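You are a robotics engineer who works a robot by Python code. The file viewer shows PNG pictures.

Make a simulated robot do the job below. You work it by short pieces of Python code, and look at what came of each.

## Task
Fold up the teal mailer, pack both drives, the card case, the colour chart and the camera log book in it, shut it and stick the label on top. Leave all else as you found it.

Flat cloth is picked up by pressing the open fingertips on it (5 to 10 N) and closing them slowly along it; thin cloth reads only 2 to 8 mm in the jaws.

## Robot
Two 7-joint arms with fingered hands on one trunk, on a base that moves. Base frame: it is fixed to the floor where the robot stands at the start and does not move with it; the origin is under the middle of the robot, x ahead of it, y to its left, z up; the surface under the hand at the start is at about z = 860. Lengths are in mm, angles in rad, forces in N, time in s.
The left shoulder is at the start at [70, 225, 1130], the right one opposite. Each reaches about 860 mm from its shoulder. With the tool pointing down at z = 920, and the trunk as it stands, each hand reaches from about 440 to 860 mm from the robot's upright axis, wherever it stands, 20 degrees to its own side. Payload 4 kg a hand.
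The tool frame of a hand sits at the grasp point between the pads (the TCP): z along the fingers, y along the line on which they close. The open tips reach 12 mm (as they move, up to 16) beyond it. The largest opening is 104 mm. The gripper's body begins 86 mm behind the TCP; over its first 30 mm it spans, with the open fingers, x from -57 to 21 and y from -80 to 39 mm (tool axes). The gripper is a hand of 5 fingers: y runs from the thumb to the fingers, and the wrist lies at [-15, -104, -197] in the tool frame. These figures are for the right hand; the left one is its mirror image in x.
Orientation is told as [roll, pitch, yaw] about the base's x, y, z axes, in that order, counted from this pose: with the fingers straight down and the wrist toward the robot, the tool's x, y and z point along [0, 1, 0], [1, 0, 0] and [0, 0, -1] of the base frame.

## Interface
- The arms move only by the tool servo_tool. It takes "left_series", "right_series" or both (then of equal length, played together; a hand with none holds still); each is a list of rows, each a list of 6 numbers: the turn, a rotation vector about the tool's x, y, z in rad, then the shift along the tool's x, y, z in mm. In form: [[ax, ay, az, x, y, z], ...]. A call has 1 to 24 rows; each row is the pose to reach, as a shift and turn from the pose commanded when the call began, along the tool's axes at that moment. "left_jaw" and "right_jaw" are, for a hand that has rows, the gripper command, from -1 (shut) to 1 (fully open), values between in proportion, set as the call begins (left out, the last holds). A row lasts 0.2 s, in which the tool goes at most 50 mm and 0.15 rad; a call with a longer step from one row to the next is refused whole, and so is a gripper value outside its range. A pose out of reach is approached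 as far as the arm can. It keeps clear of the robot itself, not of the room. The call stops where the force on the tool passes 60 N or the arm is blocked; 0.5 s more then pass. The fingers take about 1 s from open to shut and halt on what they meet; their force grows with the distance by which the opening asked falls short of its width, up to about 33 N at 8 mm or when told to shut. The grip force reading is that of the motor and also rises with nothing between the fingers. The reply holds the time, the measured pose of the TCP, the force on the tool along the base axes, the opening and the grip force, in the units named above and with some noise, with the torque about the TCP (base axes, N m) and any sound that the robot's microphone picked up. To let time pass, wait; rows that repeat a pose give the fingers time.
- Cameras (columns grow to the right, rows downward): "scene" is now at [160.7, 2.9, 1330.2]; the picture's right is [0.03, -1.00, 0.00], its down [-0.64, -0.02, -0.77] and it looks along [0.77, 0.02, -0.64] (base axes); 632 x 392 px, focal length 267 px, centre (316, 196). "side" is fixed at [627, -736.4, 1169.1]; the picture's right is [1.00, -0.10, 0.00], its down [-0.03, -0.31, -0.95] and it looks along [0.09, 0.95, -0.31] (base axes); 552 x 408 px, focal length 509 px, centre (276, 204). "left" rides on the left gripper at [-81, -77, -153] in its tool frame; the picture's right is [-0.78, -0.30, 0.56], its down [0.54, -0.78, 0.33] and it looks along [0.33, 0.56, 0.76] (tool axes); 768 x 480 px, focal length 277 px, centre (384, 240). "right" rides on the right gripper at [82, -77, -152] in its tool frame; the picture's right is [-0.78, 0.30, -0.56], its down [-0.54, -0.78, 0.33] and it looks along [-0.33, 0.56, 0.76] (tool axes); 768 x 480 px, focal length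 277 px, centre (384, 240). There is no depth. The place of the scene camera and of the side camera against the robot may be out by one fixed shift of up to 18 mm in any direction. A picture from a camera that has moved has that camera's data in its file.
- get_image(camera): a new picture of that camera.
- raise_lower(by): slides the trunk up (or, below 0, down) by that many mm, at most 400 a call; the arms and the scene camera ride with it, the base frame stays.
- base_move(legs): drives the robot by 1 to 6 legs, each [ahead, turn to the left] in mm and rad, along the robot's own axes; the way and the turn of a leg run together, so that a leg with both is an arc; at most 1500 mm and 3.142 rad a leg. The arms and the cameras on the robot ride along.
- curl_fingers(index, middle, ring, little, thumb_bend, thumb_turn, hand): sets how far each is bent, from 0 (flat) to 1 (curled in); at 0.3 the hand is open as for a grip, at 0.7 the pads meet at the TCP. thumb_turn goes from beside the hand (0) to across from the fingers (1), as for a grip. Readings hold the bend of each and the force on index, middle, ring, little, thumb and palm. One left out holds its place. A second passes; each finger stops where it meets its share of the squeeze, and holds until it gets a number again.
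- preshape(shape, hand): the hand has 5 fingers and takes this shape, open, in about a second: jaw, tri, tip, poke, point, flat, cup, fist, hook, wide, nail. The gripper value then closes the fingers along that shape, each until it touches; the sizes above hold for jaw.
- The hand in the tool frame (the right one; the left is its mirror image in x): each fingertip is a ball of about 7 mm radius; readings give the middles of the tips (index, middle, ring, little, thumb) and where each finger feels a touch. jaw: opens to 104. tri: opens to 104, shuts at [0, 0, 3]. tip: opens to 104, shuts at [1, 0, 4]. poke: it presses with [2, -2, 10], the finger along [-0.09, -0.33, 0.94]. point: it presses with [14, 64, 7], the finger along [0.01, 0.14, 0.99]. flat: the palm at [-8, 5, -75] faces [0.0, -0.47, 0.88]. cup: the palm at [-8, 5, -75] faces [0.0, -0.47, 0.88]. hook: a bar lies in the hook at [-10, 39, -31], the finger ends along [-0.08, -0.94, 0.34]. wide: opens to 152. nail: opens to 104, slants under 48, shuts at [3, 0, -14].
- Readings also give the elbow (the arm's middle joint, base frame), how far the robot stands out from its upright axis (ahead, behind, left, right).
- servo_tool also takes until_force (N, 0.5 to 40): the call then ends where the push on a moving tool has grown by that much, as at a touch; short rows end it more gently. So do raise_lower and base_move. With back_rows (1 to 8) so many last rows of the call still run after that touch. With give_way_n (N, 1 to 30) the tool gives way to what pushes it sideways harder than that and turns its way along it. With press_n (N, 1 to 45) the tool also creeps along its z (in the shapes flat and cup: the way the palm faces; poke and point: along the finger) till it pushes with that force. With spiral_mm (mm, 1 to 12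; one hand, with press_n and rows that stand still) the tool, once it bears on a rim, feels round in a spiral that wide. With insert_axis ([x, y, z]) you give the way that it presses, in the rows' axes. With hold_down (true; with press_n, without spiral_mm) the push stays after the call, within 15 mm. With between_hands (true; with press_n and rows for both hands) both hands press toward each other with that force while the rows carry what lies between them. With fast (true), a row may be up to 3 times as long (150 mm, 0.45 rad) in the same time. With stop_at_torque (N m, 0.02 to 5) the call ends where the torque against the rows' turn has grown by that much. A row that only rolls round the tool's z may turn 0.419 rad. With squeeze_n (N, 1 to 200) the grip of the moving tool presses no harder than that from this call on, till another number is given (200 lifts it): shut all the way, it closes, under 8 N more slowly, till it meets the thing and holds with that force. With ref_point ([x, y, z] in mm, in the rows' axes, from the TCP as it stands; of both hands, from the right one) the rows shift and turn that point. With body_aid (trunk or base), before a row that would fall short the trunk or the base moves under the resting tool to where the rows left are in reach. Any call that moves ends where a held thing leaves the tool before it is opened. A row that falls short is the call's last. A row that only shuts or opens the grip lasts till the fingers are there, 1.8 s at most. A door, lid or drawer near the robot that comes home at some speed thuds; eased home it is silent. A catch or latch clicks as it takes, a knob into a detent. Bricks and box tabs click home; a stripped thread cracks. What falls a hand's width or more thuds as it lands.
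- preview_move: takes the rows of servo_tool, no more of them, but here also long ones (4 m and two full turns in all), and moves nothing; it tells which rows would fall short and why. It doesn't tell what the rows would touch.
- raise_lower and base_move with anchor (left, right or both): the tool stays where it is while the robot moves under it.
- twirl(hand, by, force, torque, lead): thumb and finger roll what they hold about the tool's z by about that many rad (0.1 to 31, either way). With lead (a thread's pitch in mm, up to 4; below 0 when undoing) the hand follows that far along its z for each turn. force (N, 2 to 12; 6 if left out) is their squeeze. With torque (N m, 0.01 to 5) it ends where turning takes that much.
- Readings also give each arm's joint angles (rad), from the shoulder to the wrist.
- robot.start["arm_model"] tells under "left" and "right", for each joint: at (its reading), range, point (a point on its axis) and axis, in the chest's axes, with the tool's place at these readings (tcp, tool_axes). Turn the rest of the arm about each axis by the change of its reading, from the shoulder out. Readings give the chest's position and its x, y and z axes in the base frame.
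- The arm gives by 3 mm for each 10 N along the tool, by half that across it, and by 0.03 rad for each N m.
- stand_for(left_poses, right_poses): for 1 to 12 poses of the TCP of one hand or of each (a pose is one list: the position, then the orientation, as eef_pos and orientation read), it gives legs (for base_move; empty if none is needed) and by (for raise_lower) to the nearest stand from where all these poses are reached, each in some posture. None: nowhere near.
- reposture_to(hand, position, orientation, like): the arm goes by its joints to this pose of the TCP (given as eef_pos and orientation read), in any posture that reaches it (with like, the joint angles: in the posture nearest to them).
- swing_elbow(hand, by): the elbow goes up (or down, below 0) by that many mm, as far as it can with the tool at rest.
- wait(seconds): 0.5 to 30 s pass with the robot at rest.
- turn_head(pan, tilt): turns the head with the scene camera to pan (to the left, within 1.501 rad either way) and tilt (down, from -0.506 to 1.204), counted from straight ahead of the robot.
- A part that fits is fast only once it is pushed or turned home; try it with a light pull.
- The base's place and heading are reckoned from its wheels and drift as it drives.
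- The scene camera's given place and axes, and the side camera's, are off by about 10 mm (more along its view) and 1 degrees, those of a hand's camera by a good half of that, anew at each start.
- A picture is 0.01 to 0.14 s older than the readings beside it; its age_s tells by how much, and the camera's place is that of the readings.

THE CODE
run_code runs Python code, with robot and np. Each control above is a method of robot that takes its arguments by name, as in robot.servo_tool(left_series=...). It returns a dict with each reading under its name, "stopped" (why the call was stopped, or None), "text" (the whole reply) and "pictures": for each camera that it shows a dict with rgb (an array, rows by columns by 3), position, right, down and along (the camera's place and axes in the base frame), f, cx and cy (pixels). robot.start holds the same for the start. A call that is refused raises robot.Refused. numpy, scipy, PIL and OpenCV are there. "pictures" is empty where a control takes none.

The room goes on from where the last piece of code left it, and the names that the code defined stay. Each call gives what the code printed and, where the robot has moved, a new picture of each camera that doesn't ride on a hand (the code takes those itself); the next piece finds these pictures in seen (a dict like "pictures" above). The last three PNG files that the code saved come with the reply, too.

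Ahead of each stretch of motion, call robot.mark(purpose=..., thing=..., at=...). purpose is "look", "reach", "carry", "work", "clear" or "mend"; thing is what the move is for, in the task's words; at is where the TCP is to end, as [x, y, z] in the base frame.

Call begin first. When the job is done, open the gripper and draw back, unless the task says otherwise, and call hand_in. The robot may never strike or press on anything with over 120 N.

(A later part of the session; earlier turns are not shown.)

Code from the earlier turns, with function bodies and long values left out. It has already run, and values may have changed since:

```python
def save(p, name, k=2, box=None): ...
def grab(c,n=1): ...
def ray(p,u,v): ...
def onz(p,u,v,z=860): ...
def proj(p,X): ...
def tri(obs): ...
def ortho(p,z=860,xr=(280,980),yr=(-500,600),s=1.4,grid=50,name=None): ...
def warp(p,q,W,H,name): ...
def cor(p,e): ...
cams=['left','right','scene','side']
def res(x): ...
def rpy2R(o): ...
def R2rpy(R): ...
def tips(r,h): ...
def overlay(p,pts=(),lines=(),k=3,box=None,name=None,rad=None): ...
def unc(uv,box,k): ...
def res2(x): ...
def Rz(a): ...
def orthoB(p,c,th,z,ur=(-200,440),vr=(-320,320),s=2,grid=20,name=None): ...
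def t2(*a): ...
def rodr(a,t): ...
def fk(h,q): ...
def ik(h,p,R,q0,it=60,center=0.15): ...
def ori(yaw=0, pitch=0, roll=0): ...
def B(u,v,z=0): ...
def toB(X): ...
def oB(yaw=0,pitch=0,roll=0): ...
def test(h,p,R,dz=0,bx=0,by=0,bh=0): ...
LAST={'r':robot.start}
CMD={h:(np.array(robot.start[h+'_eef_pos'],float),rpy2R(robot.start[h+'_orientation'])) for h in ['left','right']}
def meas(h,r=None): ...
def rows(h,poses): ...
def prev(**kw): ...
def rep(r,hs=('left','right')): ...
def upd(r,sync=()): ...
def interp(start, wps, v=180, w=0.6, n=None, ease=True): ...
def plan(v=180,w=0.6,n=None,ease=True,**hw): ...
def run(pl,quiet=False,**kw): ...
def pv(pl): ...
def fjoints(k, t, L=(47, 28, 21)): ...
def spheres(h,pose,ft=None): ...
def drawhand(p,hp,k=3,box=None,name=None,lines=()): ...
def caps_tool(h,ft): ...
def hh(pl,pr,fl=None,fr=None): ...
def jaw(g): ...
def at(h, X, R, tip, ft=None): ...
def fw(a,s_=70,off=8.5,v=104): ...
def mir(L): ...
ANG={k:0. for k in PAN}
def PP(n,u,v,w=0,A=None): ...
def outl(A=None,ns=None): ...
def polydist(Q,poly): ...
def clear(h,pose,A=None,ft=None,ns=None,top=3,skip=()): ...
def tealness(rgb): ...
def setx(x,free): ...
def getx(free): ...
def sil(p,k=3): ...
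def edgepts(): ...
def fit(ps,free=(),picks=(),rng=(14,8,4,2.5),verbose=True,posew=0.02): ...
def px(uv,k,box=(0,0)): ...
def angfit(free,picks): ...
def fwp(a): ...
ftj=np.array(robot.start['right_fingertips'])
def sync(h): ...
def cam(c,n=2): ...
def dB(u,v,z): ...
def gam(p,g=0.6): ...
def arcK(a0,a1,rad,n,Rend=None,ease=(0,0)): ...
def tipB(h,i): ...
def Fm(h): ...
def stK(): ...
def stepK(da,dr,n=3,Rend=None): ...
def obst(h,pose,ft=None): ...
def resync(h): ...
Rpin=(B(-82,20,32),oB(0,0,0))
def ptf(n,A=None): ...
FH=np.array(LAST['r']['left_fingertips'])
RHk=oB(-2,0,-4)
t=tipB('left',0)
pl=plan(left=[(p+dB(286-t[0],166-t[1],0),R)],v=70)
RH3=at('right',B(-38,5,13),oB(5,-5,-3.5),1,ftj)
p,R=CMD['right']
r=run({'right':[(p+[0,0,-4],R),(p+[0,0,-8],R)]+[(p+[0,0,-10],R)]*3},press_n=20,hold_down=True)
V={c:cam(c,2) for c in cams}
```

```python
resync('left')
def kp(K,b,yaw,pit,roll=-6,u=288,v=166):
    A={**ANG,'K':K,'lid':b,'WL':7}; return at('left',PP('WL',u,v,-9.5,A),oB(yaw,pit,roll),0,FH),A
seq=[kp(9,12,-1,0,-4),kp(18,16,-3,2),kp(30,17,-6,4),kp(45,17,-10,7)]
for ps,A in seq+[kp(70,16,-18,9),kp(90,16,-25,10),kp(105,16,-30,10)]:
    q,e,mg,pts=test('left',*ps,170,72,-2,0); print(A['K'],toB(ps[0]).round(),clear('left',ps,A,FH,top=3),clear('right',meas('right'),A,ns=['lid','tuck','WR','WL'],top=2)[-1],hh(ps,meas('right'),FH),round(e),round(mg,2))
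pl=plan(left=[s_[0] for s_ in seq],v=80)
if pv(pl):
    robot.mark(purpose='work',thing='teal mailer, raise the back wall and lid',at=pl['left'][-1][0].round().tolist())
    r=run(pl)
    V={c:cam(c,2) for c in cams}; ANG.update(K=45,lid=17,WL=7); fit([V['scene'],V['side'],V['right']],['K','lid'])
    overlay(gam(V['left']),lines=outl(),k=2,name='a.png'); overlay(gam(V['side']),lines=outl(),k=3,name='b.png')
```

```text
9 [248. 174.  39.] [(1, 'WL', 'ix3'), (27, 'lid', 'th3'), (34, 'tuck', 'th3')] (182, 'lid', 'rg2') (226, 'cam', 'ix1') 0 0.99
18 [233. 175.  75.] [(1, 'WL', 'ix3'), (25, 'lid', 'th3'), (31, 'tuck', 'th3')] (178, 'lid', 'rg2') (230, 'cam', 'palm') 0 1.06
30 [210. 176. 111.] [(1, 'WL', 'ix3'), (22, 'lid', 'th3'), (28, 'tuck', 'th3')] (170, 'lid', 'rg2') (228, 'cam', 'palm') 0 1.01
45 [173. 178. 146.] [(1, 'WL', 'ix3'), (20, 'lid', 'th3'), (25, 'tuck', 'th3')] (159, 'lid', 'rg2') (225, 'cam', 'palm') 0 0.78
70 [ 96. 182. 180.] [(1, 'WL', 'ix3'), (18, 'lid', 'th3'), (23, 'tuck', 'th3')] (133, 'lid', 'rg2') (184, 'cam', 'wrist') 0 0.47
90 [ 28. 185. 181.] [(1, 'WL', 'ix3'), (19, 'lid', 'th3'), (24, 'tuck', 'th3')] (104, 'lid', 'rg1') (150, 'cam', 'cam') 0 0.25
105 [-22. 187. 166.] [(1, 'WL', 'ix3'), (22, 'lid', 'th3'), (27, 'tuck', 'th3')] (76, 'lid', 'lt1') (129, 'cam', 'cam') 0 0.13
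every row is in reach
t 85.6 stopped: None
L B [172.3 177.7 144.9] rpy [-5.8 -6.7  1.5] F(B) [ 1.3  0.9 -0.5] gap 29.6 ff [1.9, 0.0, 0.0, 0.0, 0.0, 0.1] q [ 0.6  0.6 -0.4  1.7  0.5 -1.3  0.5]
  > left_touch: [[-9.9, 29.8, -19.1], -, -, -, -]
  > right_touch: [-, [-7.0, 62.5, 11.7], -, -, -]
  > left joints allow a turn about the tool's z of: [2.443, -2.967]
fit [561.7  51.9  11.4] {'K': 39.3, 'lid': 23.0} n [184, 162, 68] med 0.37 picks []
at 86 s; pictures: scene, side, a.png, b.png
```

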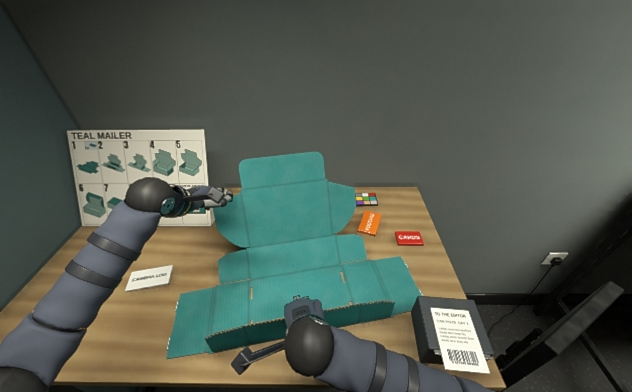

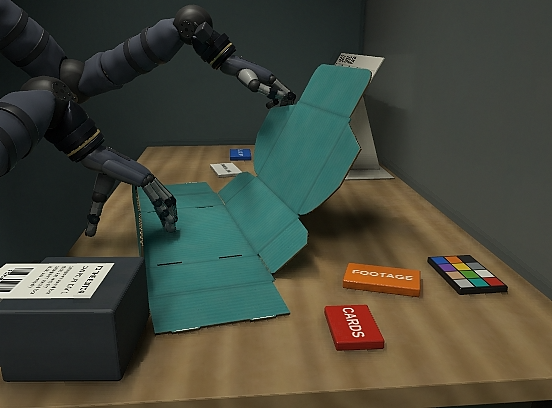

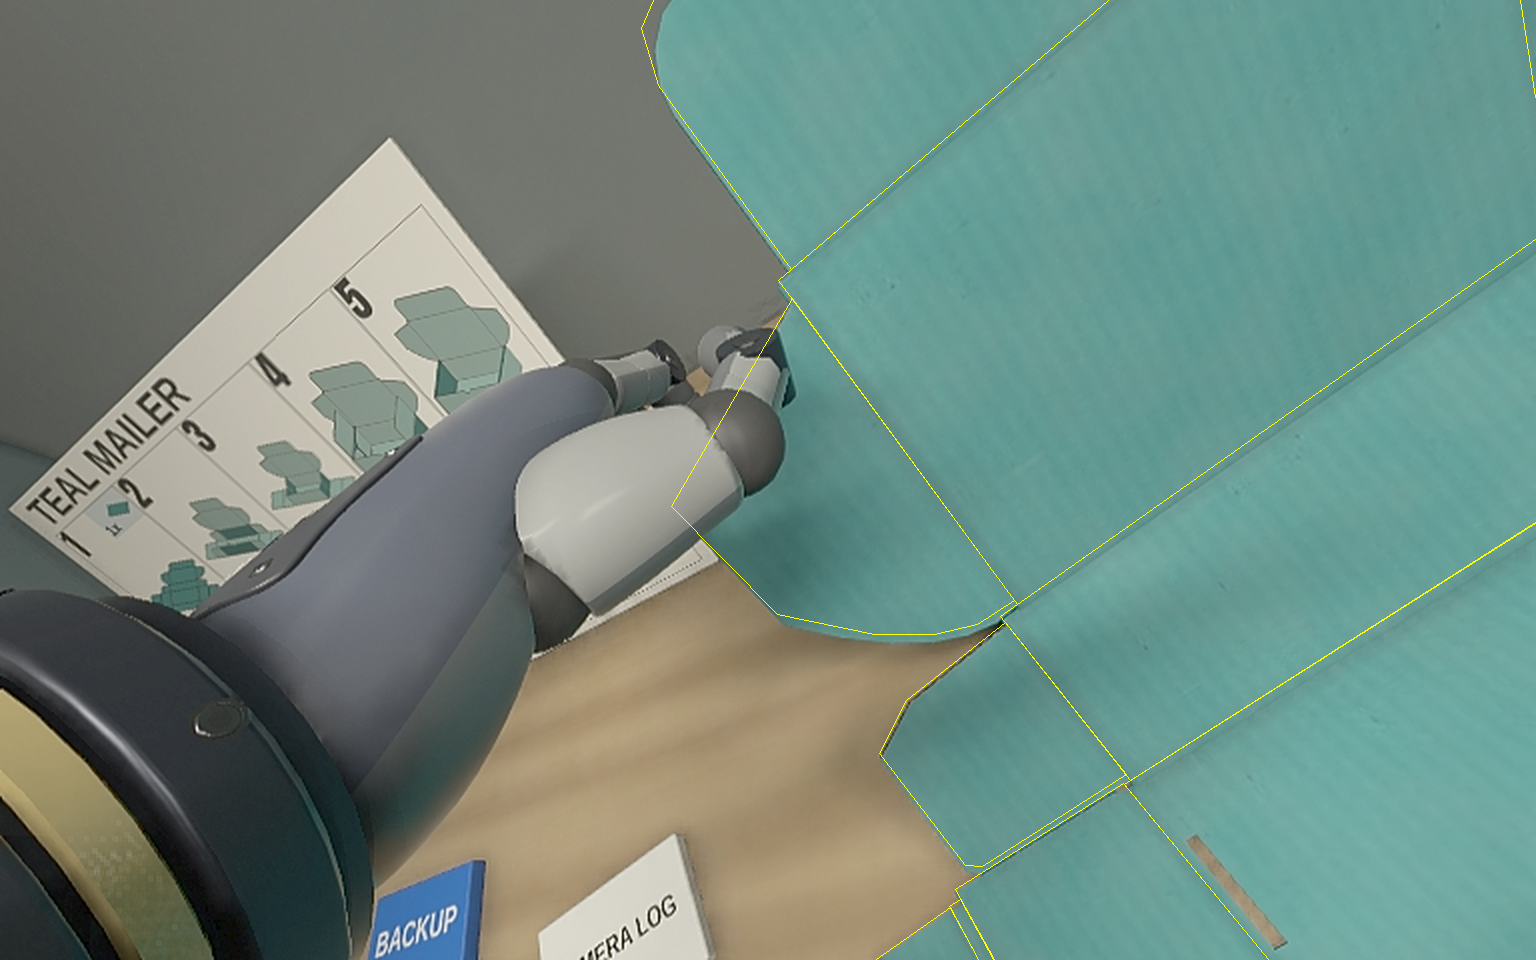

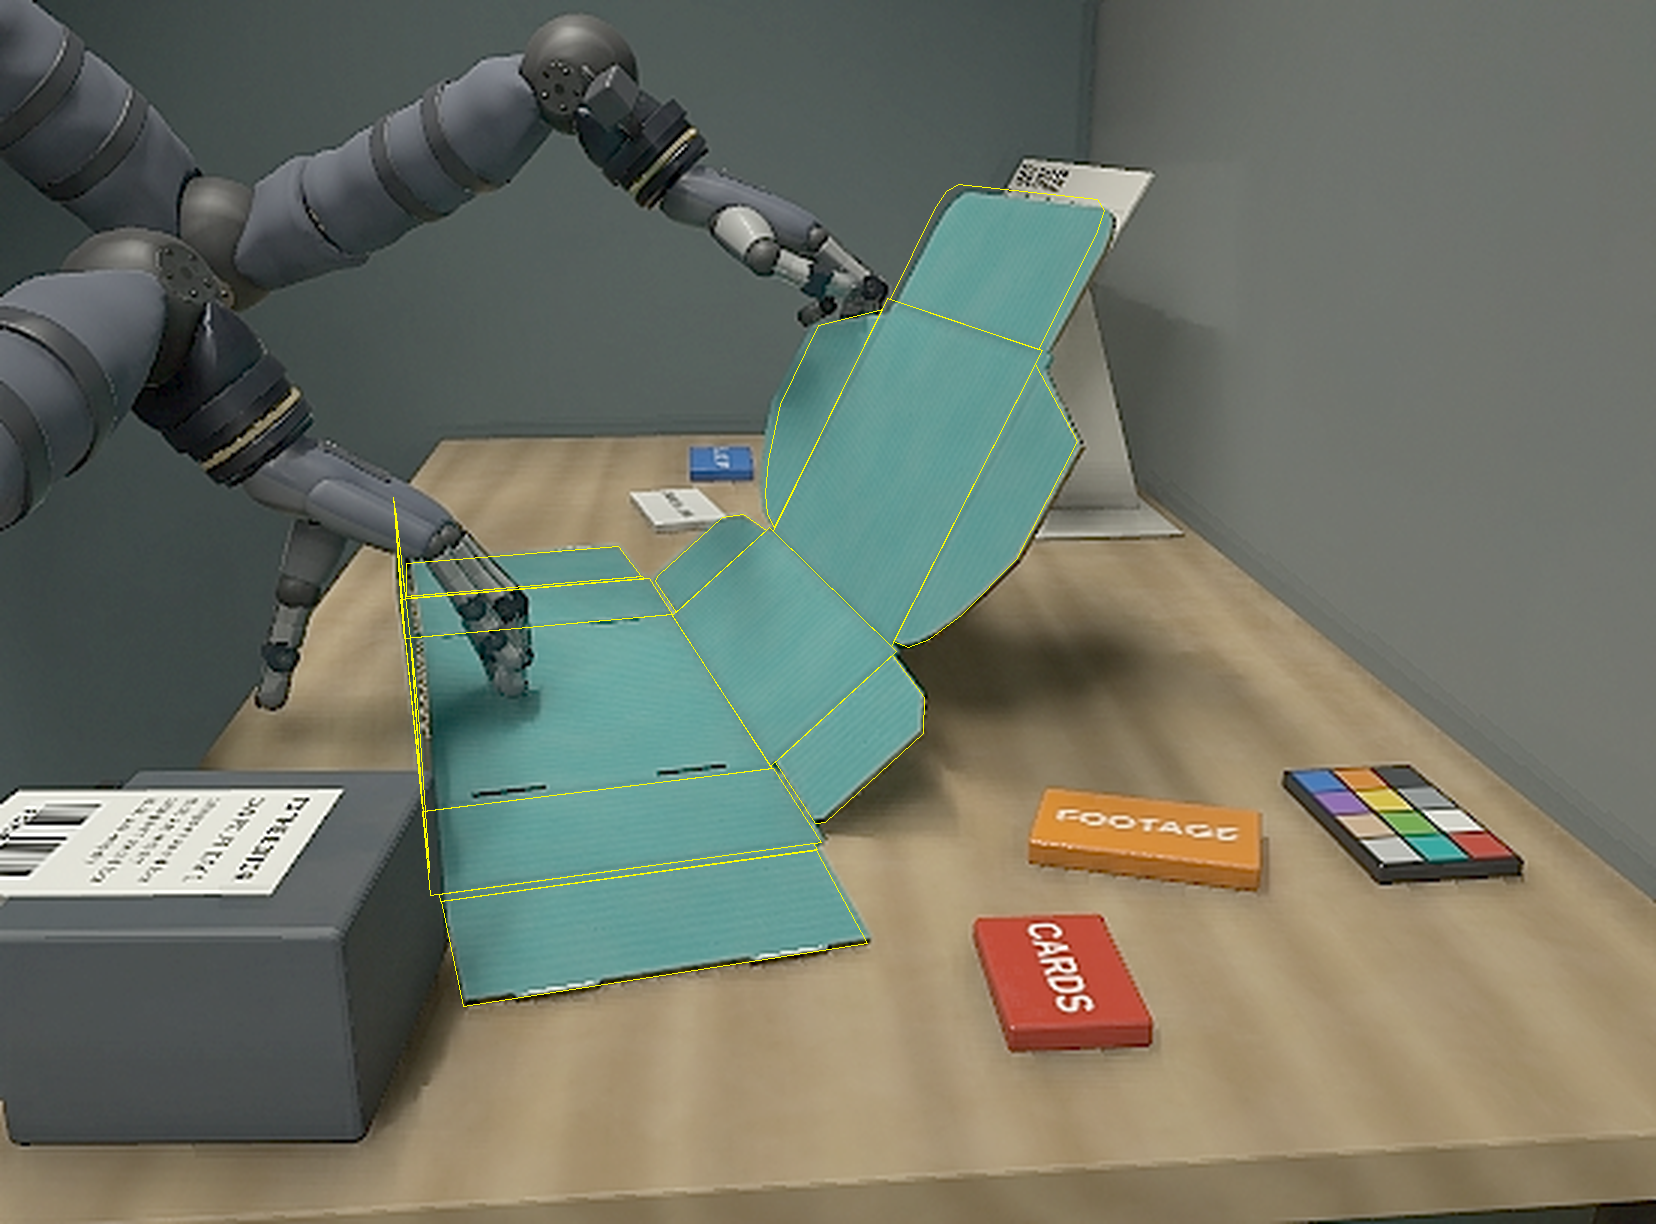

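```python
def flat(n,X,A=None):
    R_,t_=ptf(n,A); return (toB(X)-[0,0,1]-t_)@R_
print(flat('WL',tips(LAST['r'],'left')[0]))
seq=[kp(55,23,-15,8,u=286),kp(70,23,-20,9,u=286),kp(85,23,-26,9,u=286),kp(98,23,-32,8,u=286),kp(108,23,-36,6,u=286)]
for ps,A in seq:
    q,e,mg,pts=test('left',*ps,170,72,-2,0); print(A['K'],toB(ps[0]).round(),clear('left',ps,A,FH,top=3),[c for c in clear('right',meas('right'),A,ns=['lid','tuck','WR','WL'],top=2) if c[1]!='table'],hh(ps,meas('right'),FH),round(e),round(mg,2))
pl=plan(left=[s_[0] for s_ in seq],v=90)
if pv(pl):
    robot.mark(purpose='work',thing='teal mailer, raise the back wall and lid',at=pl['left'][-1][0].round().tolist())
    r=run(pl)
    V={c:cam(c,2) for c in cams}; ANG.update(K=108,lid=23,WL=7); fit([V['scene'],V['side'],V['right']],['K','lid'])
    overlay(gam(V['left']),lines=outl(),k=2,name='a.png'); overlay(gam(V['side']),lines=outl(),k=3,name='b.png')
```

```text
[289.95 166.86  -3.47]
55 [131. 181. 166.] [(1, 'WL', 'ix3'), (18, 'lid', 'th3'), (23, 'tuck', 'th3')] [(151, 'lid', 'rg2')] (202, 'cam', 'wrist') 0 0.61
70 [ 82. 183. 178.] [(1, 'WL', 'ix3'), (17, 'lid', 'th3'), (23, 'tuck', 'th3')] [(135, 'lid', 'rg2')] (176, 'cam', 'cam') 0 0.43
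85 [ 31. 185. 178.] [(1, 'WL', 'ix3'), (19, 'lid', 'th3'), (24, 'tuck', 'th3')] [(113, 'lid', 'rg1')] (153, 'cam', 'cam') 0 0.28
98 [-11. 188. 168.] [(1, 'WL', 'ix3'), (22, 'lid', 'th3'), (26, 'tuck', 'th3')] [(87, 'lid', 'lt1')] (138, 'cam', 'cam') 0 0.19
108 [-41. 190. 153.] [(1, 'WL', 'ix3'), (24, 'lid', 'th3'), (29, 'tuck', 'th3')] [(53, 'tuck', 'wrist')] (118, 'th2', 'cam') 0 0.15
every row is in reach
t 90.3 stopped: None
L B [-38.7 189.  153.4] rpy [ -5.8  -6.1 -24.8] F(B) [0.5 0.3 1.3] gap 29.2 ff [1.0, 0.0, 0.0, 0.0, 0.1, 0.1] q [-0.   1.  -0.1  2.3  0.9 -1.1  0.3]
  > left_touch: [[-12.0, 28.8, -8.4], -, -, -, -]
  > right_touch: [-, [-6.0, 61.8, 10.2], -, -, -]
  > left joints allow a turn about the tool's z of: [3.665, -1.047]
fit [561.6  52.6  11.3] {'K': 109.2, 'lid': 18.4} n [266, 210, 63] med 0.35 picks []
at 91 s; pictures: scene, side, a.png, b.png
```

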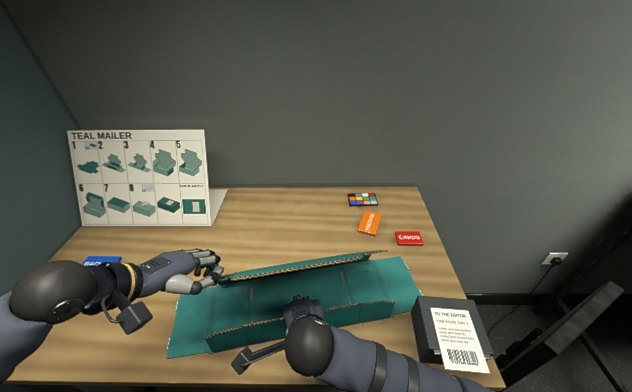

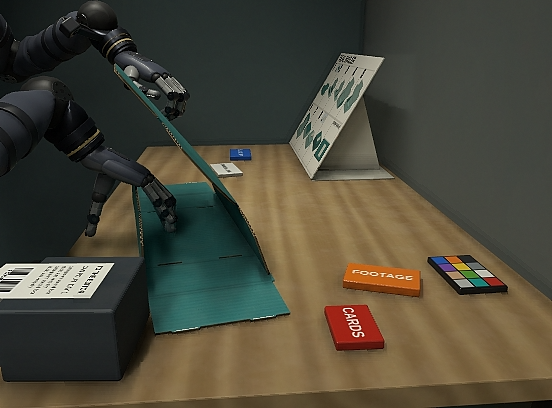

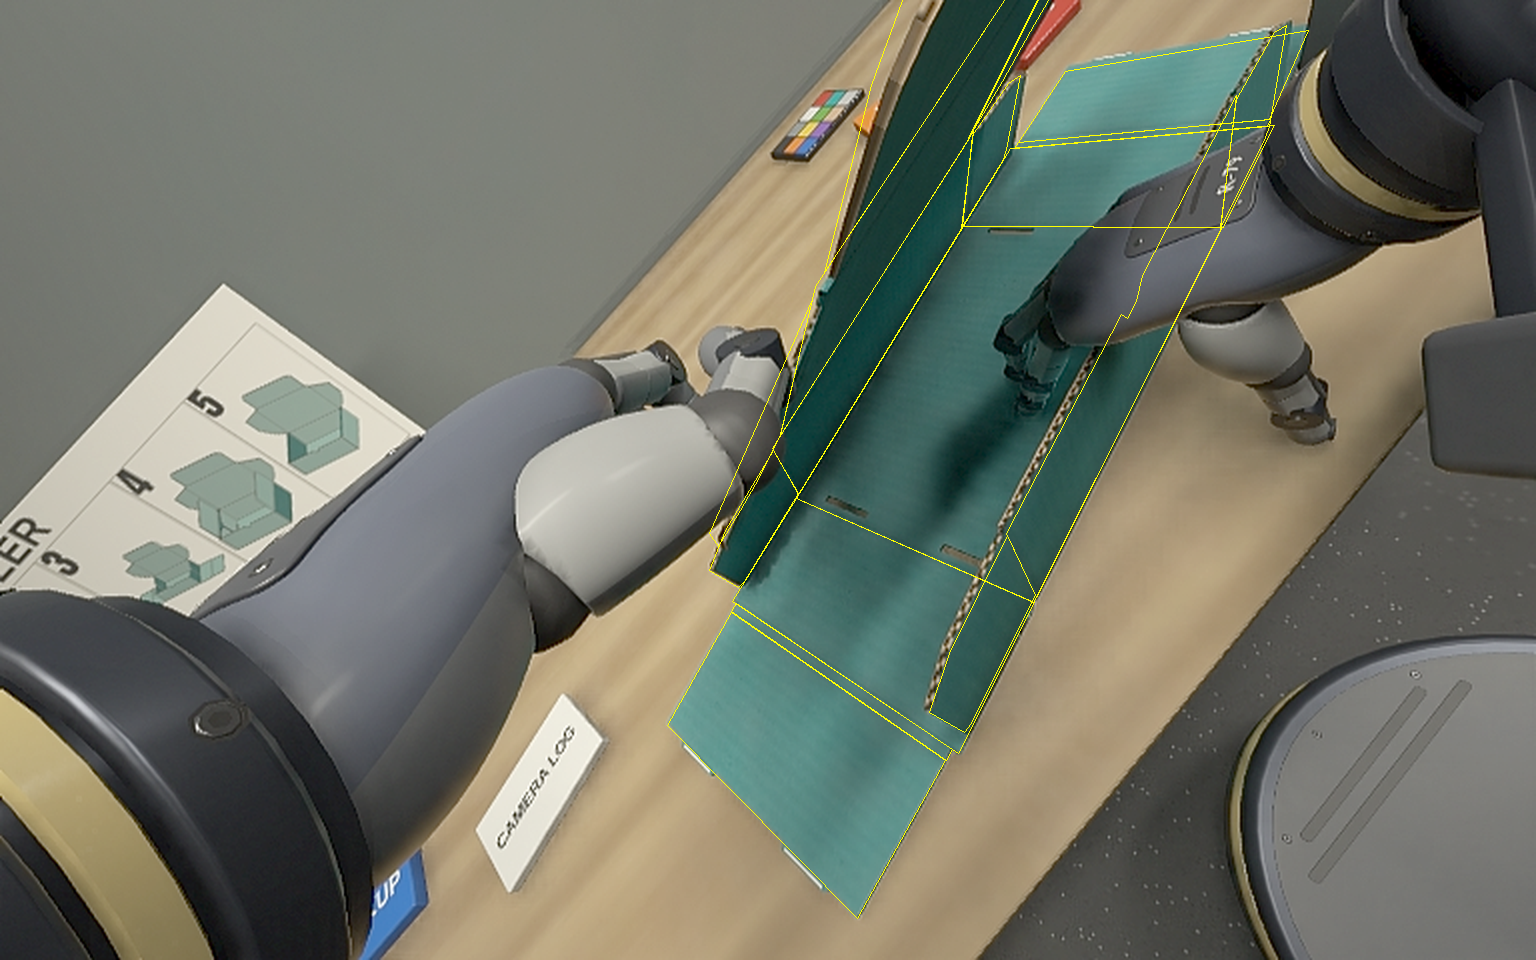

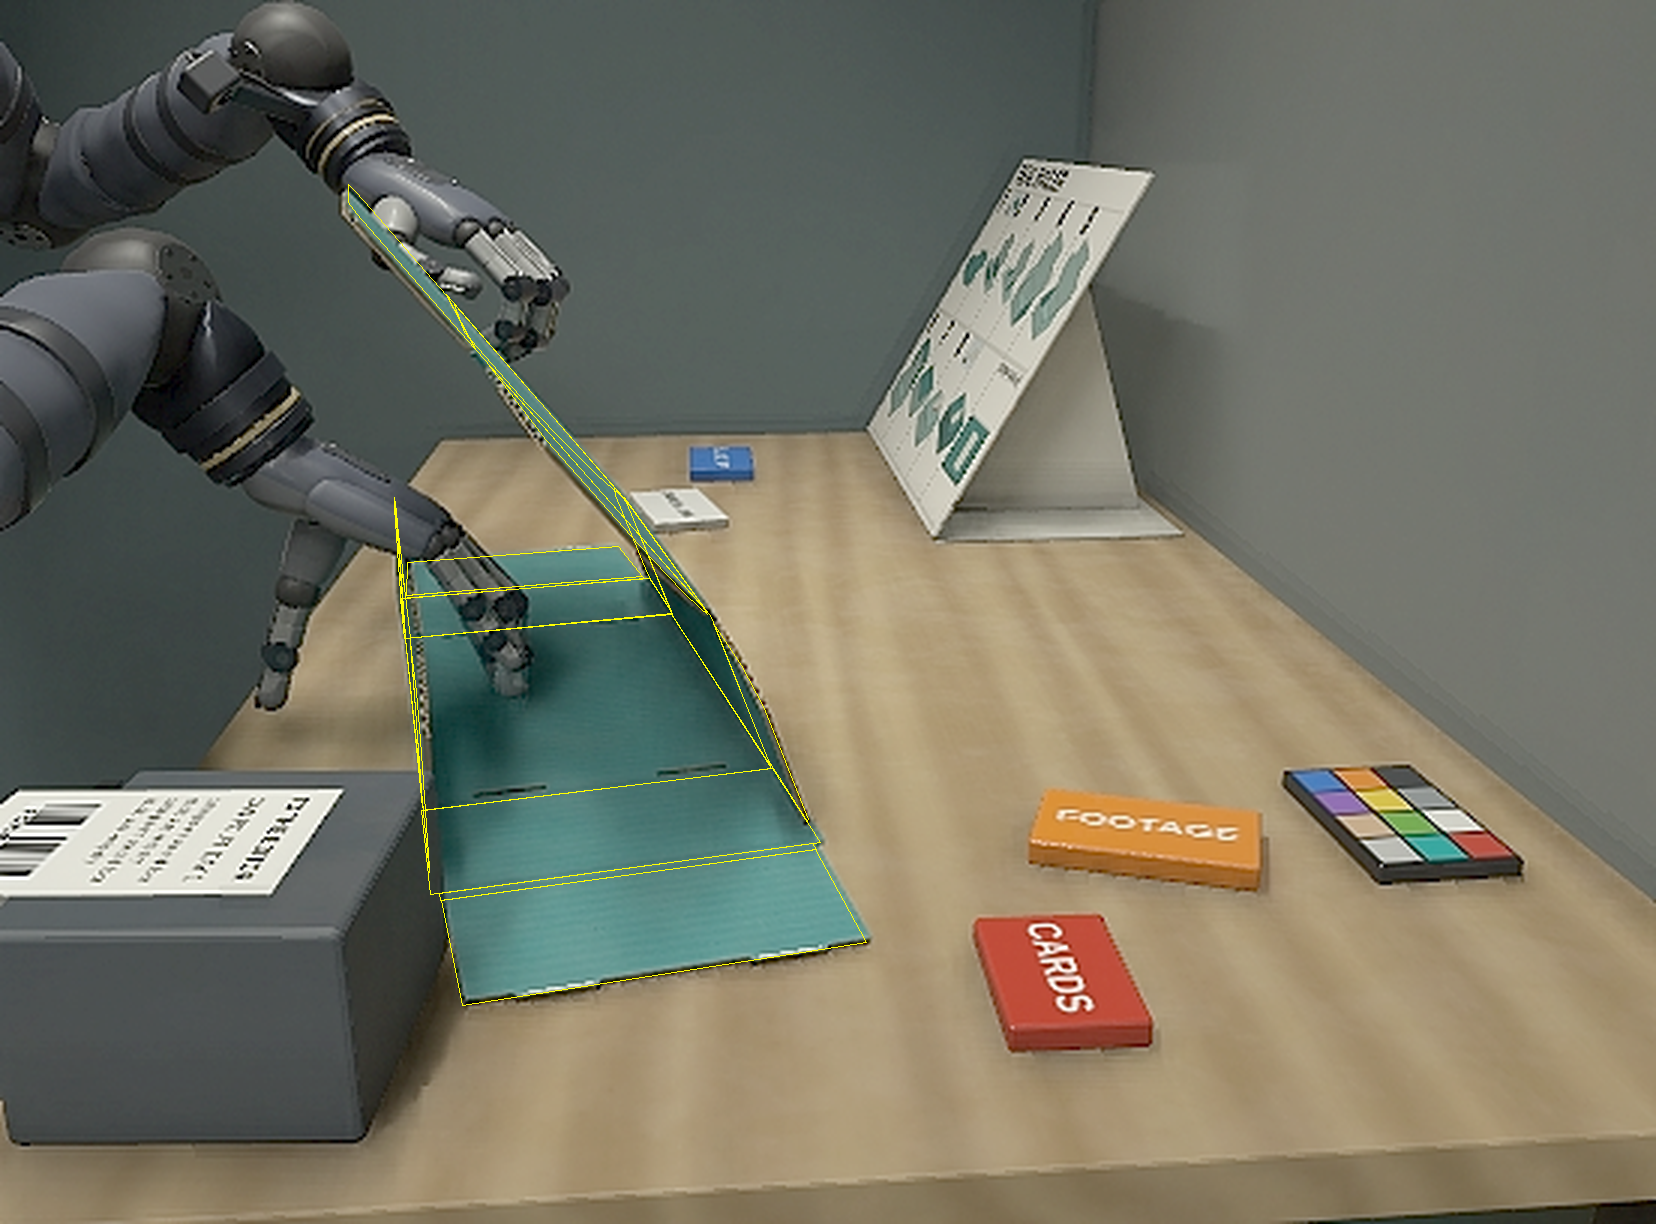

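```python
seq=[kp(98,14,-36,7,u=286),kp(85,8,-36,8,u=286),kp(72,2,-38,9,u=284)]
last=seq[-1][0]
pl=plan(left=[s_[0] for s_ in seq]+[(last[0]+dB(14,25,-3),oB(-48,12,-4)),(last[0]+dB(22,70,-30),oB(-68,18))],v=120)
A={**ANG,'K':72,'lid':2,'WL':0}; print([clear('left',q,A,FH,top=1)[0] for q in pl['left']][-7:])
if pv(pl):
    robot.mark(purpose='clear',thing='teal mailer, lid wing',at=pl['left'][-1][0].round().tolist())
    r=run(pl)
    r=upd(robot.preshape(shape='point',hand='left')); FP=np.array(r['left_fingertips']); print(FP,r['left_bend'])
    V={c:cam(c,2) for c in cams}; ANG.update(K=72,lid=2,WL=0); fit([V['scene'],V['side'],V['right']],['K','lid','WL','tuck'],rng=(20,12,8,4,2.5))
    overlay(gam(V['left']),lines=outl(),k=2,name='a.png'); drawhand(gam(V['side']),[('left',meas('left'),None)],lines=outl(),k=3,name='b.png')
```

```text
[(-7, 'WL', 'ix3'), (2, 'WL', 'ix3'), (6, 'WL', 'ix3'), (9, 'WL', 'ix2'), (12, 'WL', 'ix2'), (17, 'WL', 'ix2'), (21, 'WL', 'ix1')]
every row is in reach
t 93.9 stopped: None
L B [149.8 260.1 142. ] rpy [  0.1 -18.1 -56.8] F(B) [0.2 0.2 0.3] gap 29.7 ff [0.0, 0.0, 0.0, 0.0, 0.0, 0.0] q [ 0.5  0.8 -0.2  1.3  1.6 -1.2 -1.1]
  > right_touch: [-, [-7.1, 62.2, 10.5], -, -, -]
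  > left joints allow a turn about the tool's z of: [1.92, -3.665]
[[-14.4  66.9  -2.4]
 [  9.9  -8.  -52. ]
 [ 25.9 -10.  -59.1]
 [ 37.9 -11.6 -59.7]
 [-18.   33.7 -27.9]] [0.26, 0.96, 0.97, 0.95, 0.98, 0.58]
fit [561.8  51.8  11.4] {'K': 70.9, 'lid': 7.6, 'WL': -0.4, 'tuck': -5.1} n [197, 148, 65] med 0.34 picks []
at 96 s; pictures: scene, side, a.png, b.png
```

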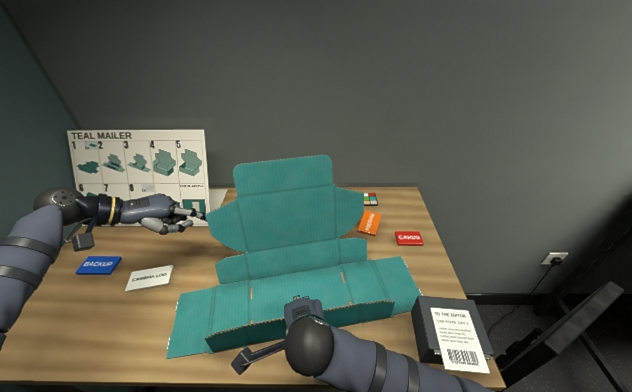

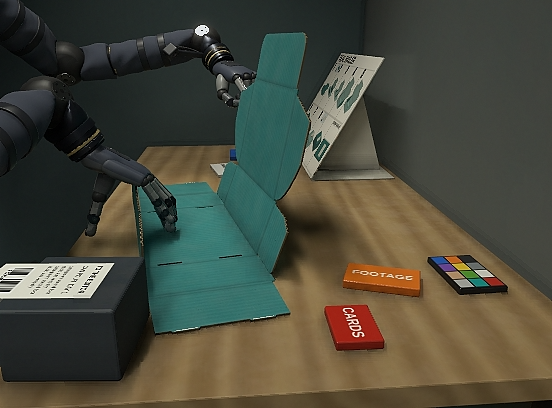

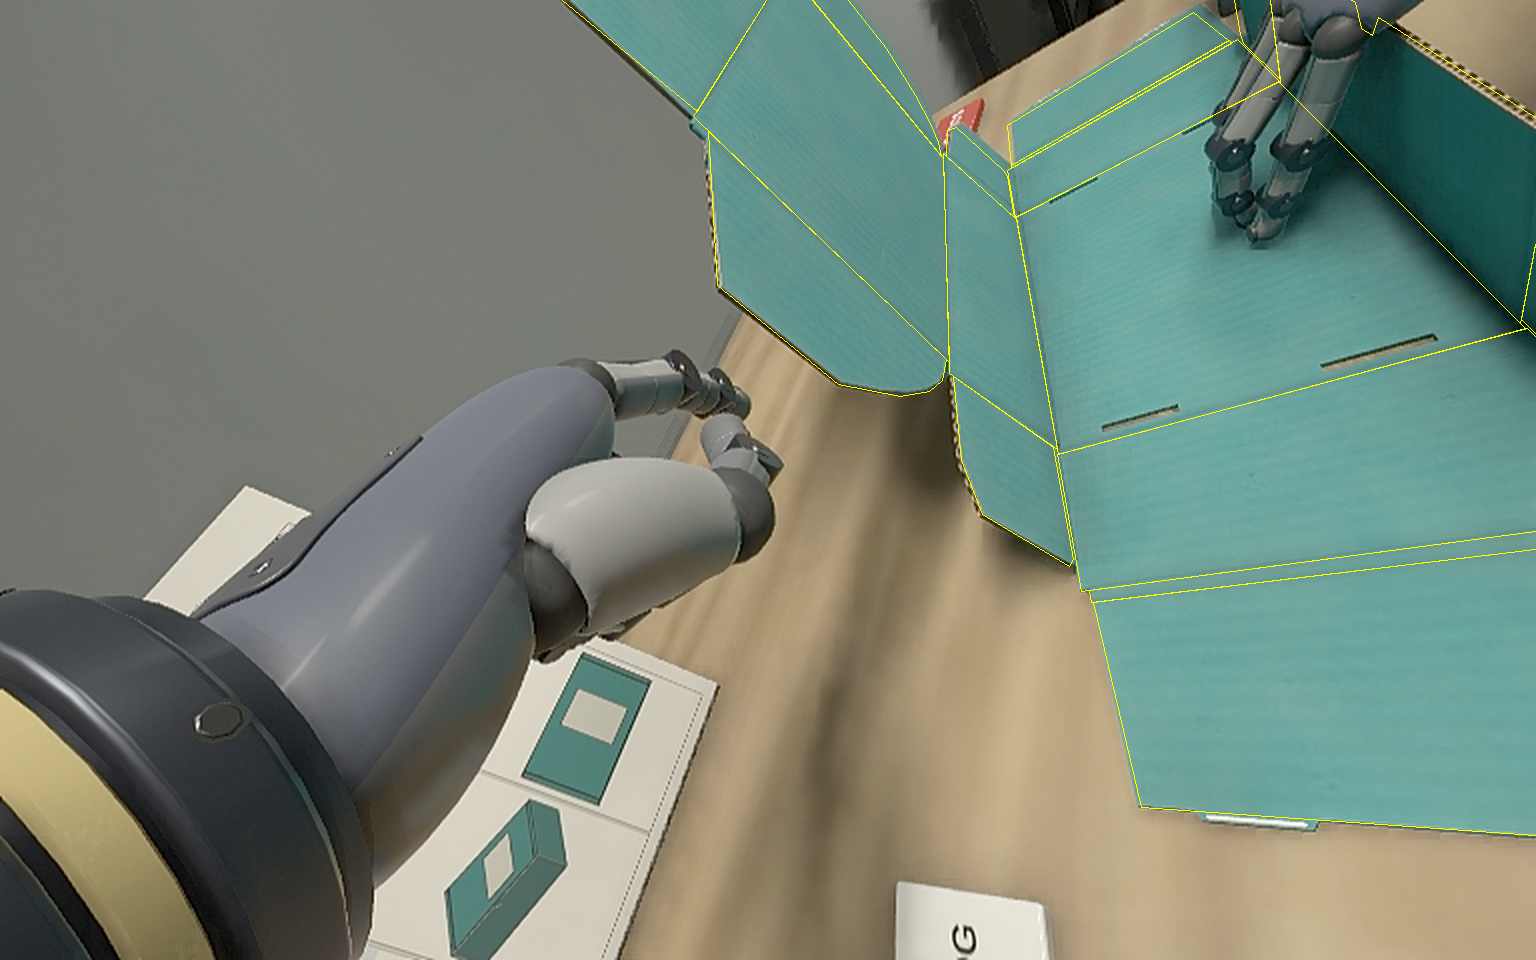

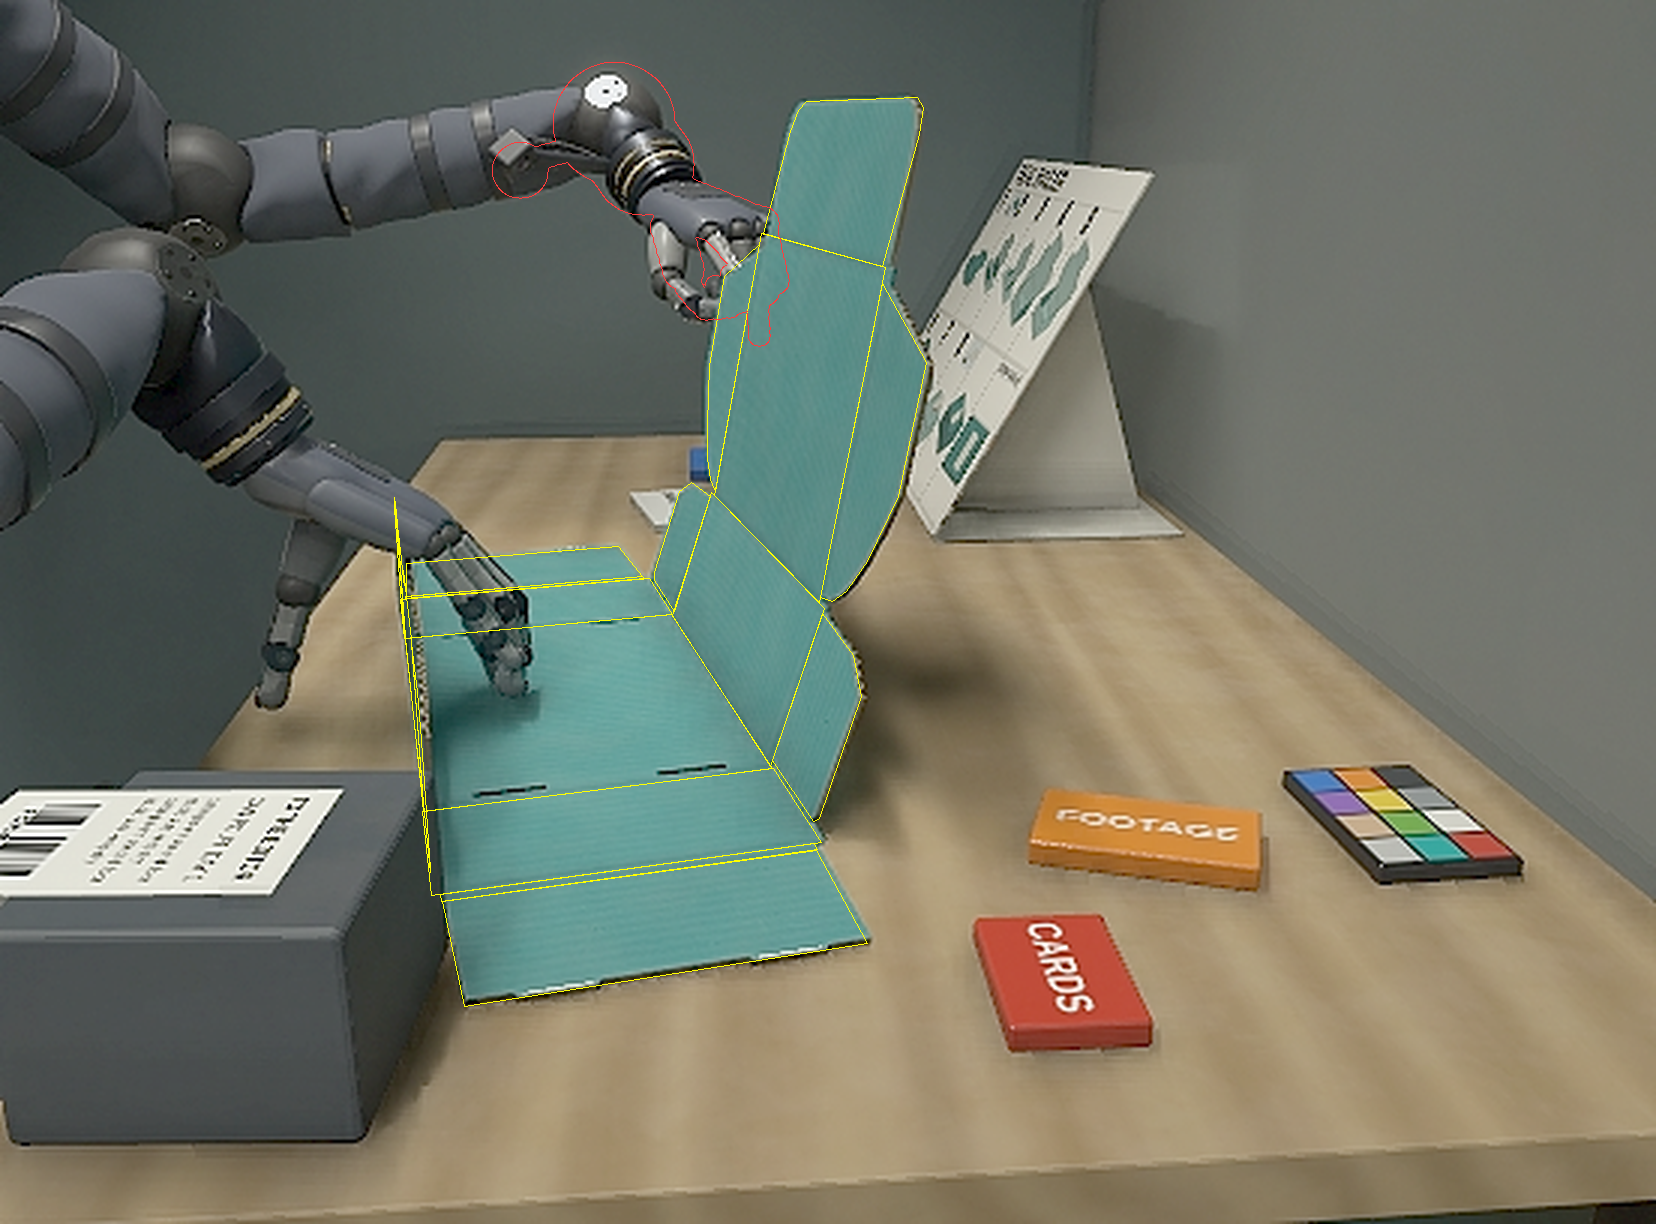

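```python
def k2(K,b,yaw,pit,roll=0,off=-8.5,u=181,v=122):
    A={**ANG,'K':K,'lid':b,'WL':2}; return at('left',PP('lid',u,v,off,A),oB(yaw,pit,roll),0,FP),A
resync('left')
seq=[k2(71,8,-96,25,off=-22,v=140),k2(71,8,-96,25,off=-13),k2(85,10,-93,25),k2(100,12,-90,25),k2(115,13,-90,25),k2(128,13,-90,25)]
for ps,A in seq:
    q,e,mg,pts=test('left',*ps,170,72,-2,0); print(A['K'],toB(ps[0]).round(),clear('left',ps,A,FP,top=4,skip=['ix3']),[c for c in clear('right',meas('right'),A,ns=['lid','tuck','WR','WL'],top=2) if c[1]!='table'],hh(ps,meas('right'),FP)[0],round(e),round(mg,2))
pl=plan(left=[(seq[0][0][0]+dB(8,38,20),oB(-88,23))]+[s_[0] for s_ in seq[:2]],v=120)
print([clear('left',q,None,FP,top=1)[0] for q in pl['left']]); pv(pl)
```

```text
71 [154. 198.  61.] [(10, 'WL', 'ix1'), (27, 'lid', 'ix2'), (30, 'eKL', 'th3'), (38, 'K', 'ix2')] [(133, 'lid', 'rg2')] 188 0 0.42
71 [145. 180.  62.] [(0, 'WL', 'ix1'), (7, 'lid', 'ix2'), (24, 'eKL', 'th3'), (29, 'K', 'ix2')] [(133, 'lid', 'rg2')] 172 0 0.47
85 [114. 181.  70.] [(2, 'WL', 'th3'), (7, 'lid', 'ix2'), (21, 'eKL', 'th2'), (29, 'K', 'ix2')] [(114, 'lid', 'rg1')] 150 0 0.58
100 [ 84. 182.  70.] [(2, 'WL', 'th3'), (12, 'lid', 'ix2'), (20, 'eKL', 'th2'), (30, 'K', 'ix2')] [(90, 'lid', 'rg1')] 130 0 0.67
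115 [ 58. 182.  64.] [(5, 'WL', 'th3'), (16, 'lid', 'ix2'), (20, 'eKL', 'th2'), (29, 'K', 'ix2')] [(57, 'lid', 'palm')] 111 0 0.71
128 [ 38. 182.  53.] [(7, 'WL', 'th3'), (19, 'eKL', 'th2'), (19, 'lid', 'ix2'), (29, 'K', 'ix2')] [(-5, 'tuck', 'wrist')] 97 0 0.74
[(21, 'WL', 'ix2'), (22, 'WL', 'ix2'), (21, 'WL', 'ix2'), (14, 'WL', 'ix1'), (8, 'WL', 'ix1'), (4, 'WL', 'ix1'), (-2, 'WL', 'ix1')]
every row is in reach
at 96 s; pictures: scene, side
```

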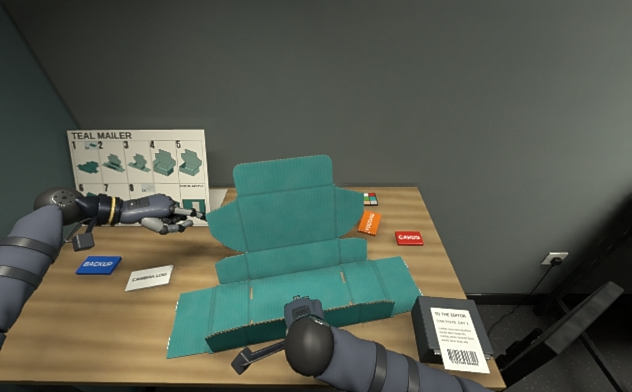

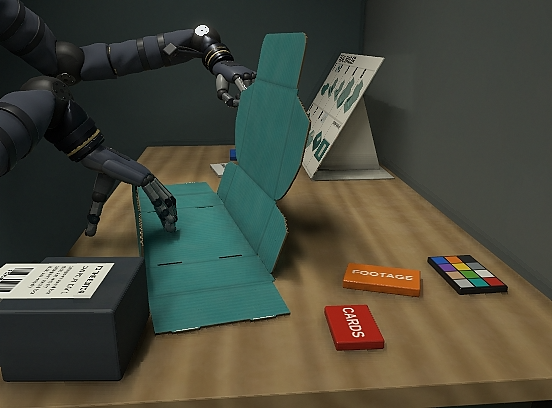

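```python
robot.mark(purpose='reach',thing='teal mailer, back wall',at=pl['left'][-1][0].round().tolist())
r=run(pl); print(flat('lid',tips(r,'left')[0]))
pl=plan(left=[s_[0] for s_ in seq[2:]],v=50); pl['left']+=[pl['left'][-1]]*2
robot.mark(purpose='work',thing='teal mailer, crease the back wall',at=pl['left'][-1][0].round().tolist())
r=run(pl)
V={c:cam(c,2) for c in cams}; ANG.update(K=125,lid=12,WL=2,tuck=-4); fit([V['scene'],V['side'],V['left']],['K','lid','tuck']); print(flat('lid',tips(r,'left')[0]))
overlay(gam(V['left']),lines=outl(),k=2,name='a.png'); overlay(gam(V['side']),lines=outl(),k=3,name='b.png')
```

```text
t 97.4 stopped: None
L B [143.8 180.   59.8] rpy [ -0.2 -24.6 -84.2] F(B) [ 0.5 -0.3  0.3] gap 0.0 ff [0.1, 0.1, 0.1, 0.1, 0.1, 0.1] q [ 0.8  0.5 -0.4  0.7  1.7 -1.6 -1.7]
  > right_touch: [-, [-6.8, 62.4, 12.6], -, -, -]
  > left joints allow a turn about the tool's z of: [0.175, -4.189]
[174.38 124.97 -13.66]
t 100.6 stopped: None
L B [ 36.6 182.2  52.1] rpy [  0.  -24.8 -78.3] F(B) [2.7 0.4 0.4] gap 96.0 ff [2.3, 0.1, 0.0, 0.2, 0.0, 0.0] q [ 0.3  0.7 -0.2  1.4  1.8 -1.3 -1.4]
  > left_mean force: [2.32, 0.52, 1.26]
  > left_touch: [[-16.5, 63.8, 3.1], -, -, -, -]
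  > right_mean force: [-5.51, -3.69, 20.76]
  > right_touch: [-, [-7.5, 62.6, 10.8], -, -, -]
  > left joints allow a turn about the tool's z of: [1.92, -2.793]
fit [561.7  51.6  11.4] {'K': 129.0, 'lid': 7.9, 'tuck': 2.6} n [199, 213, 137] med 0.49 picks []
[178.79 125.84  -6.27]
at 101 s; pictures: scene, side, a.png, b.png
```

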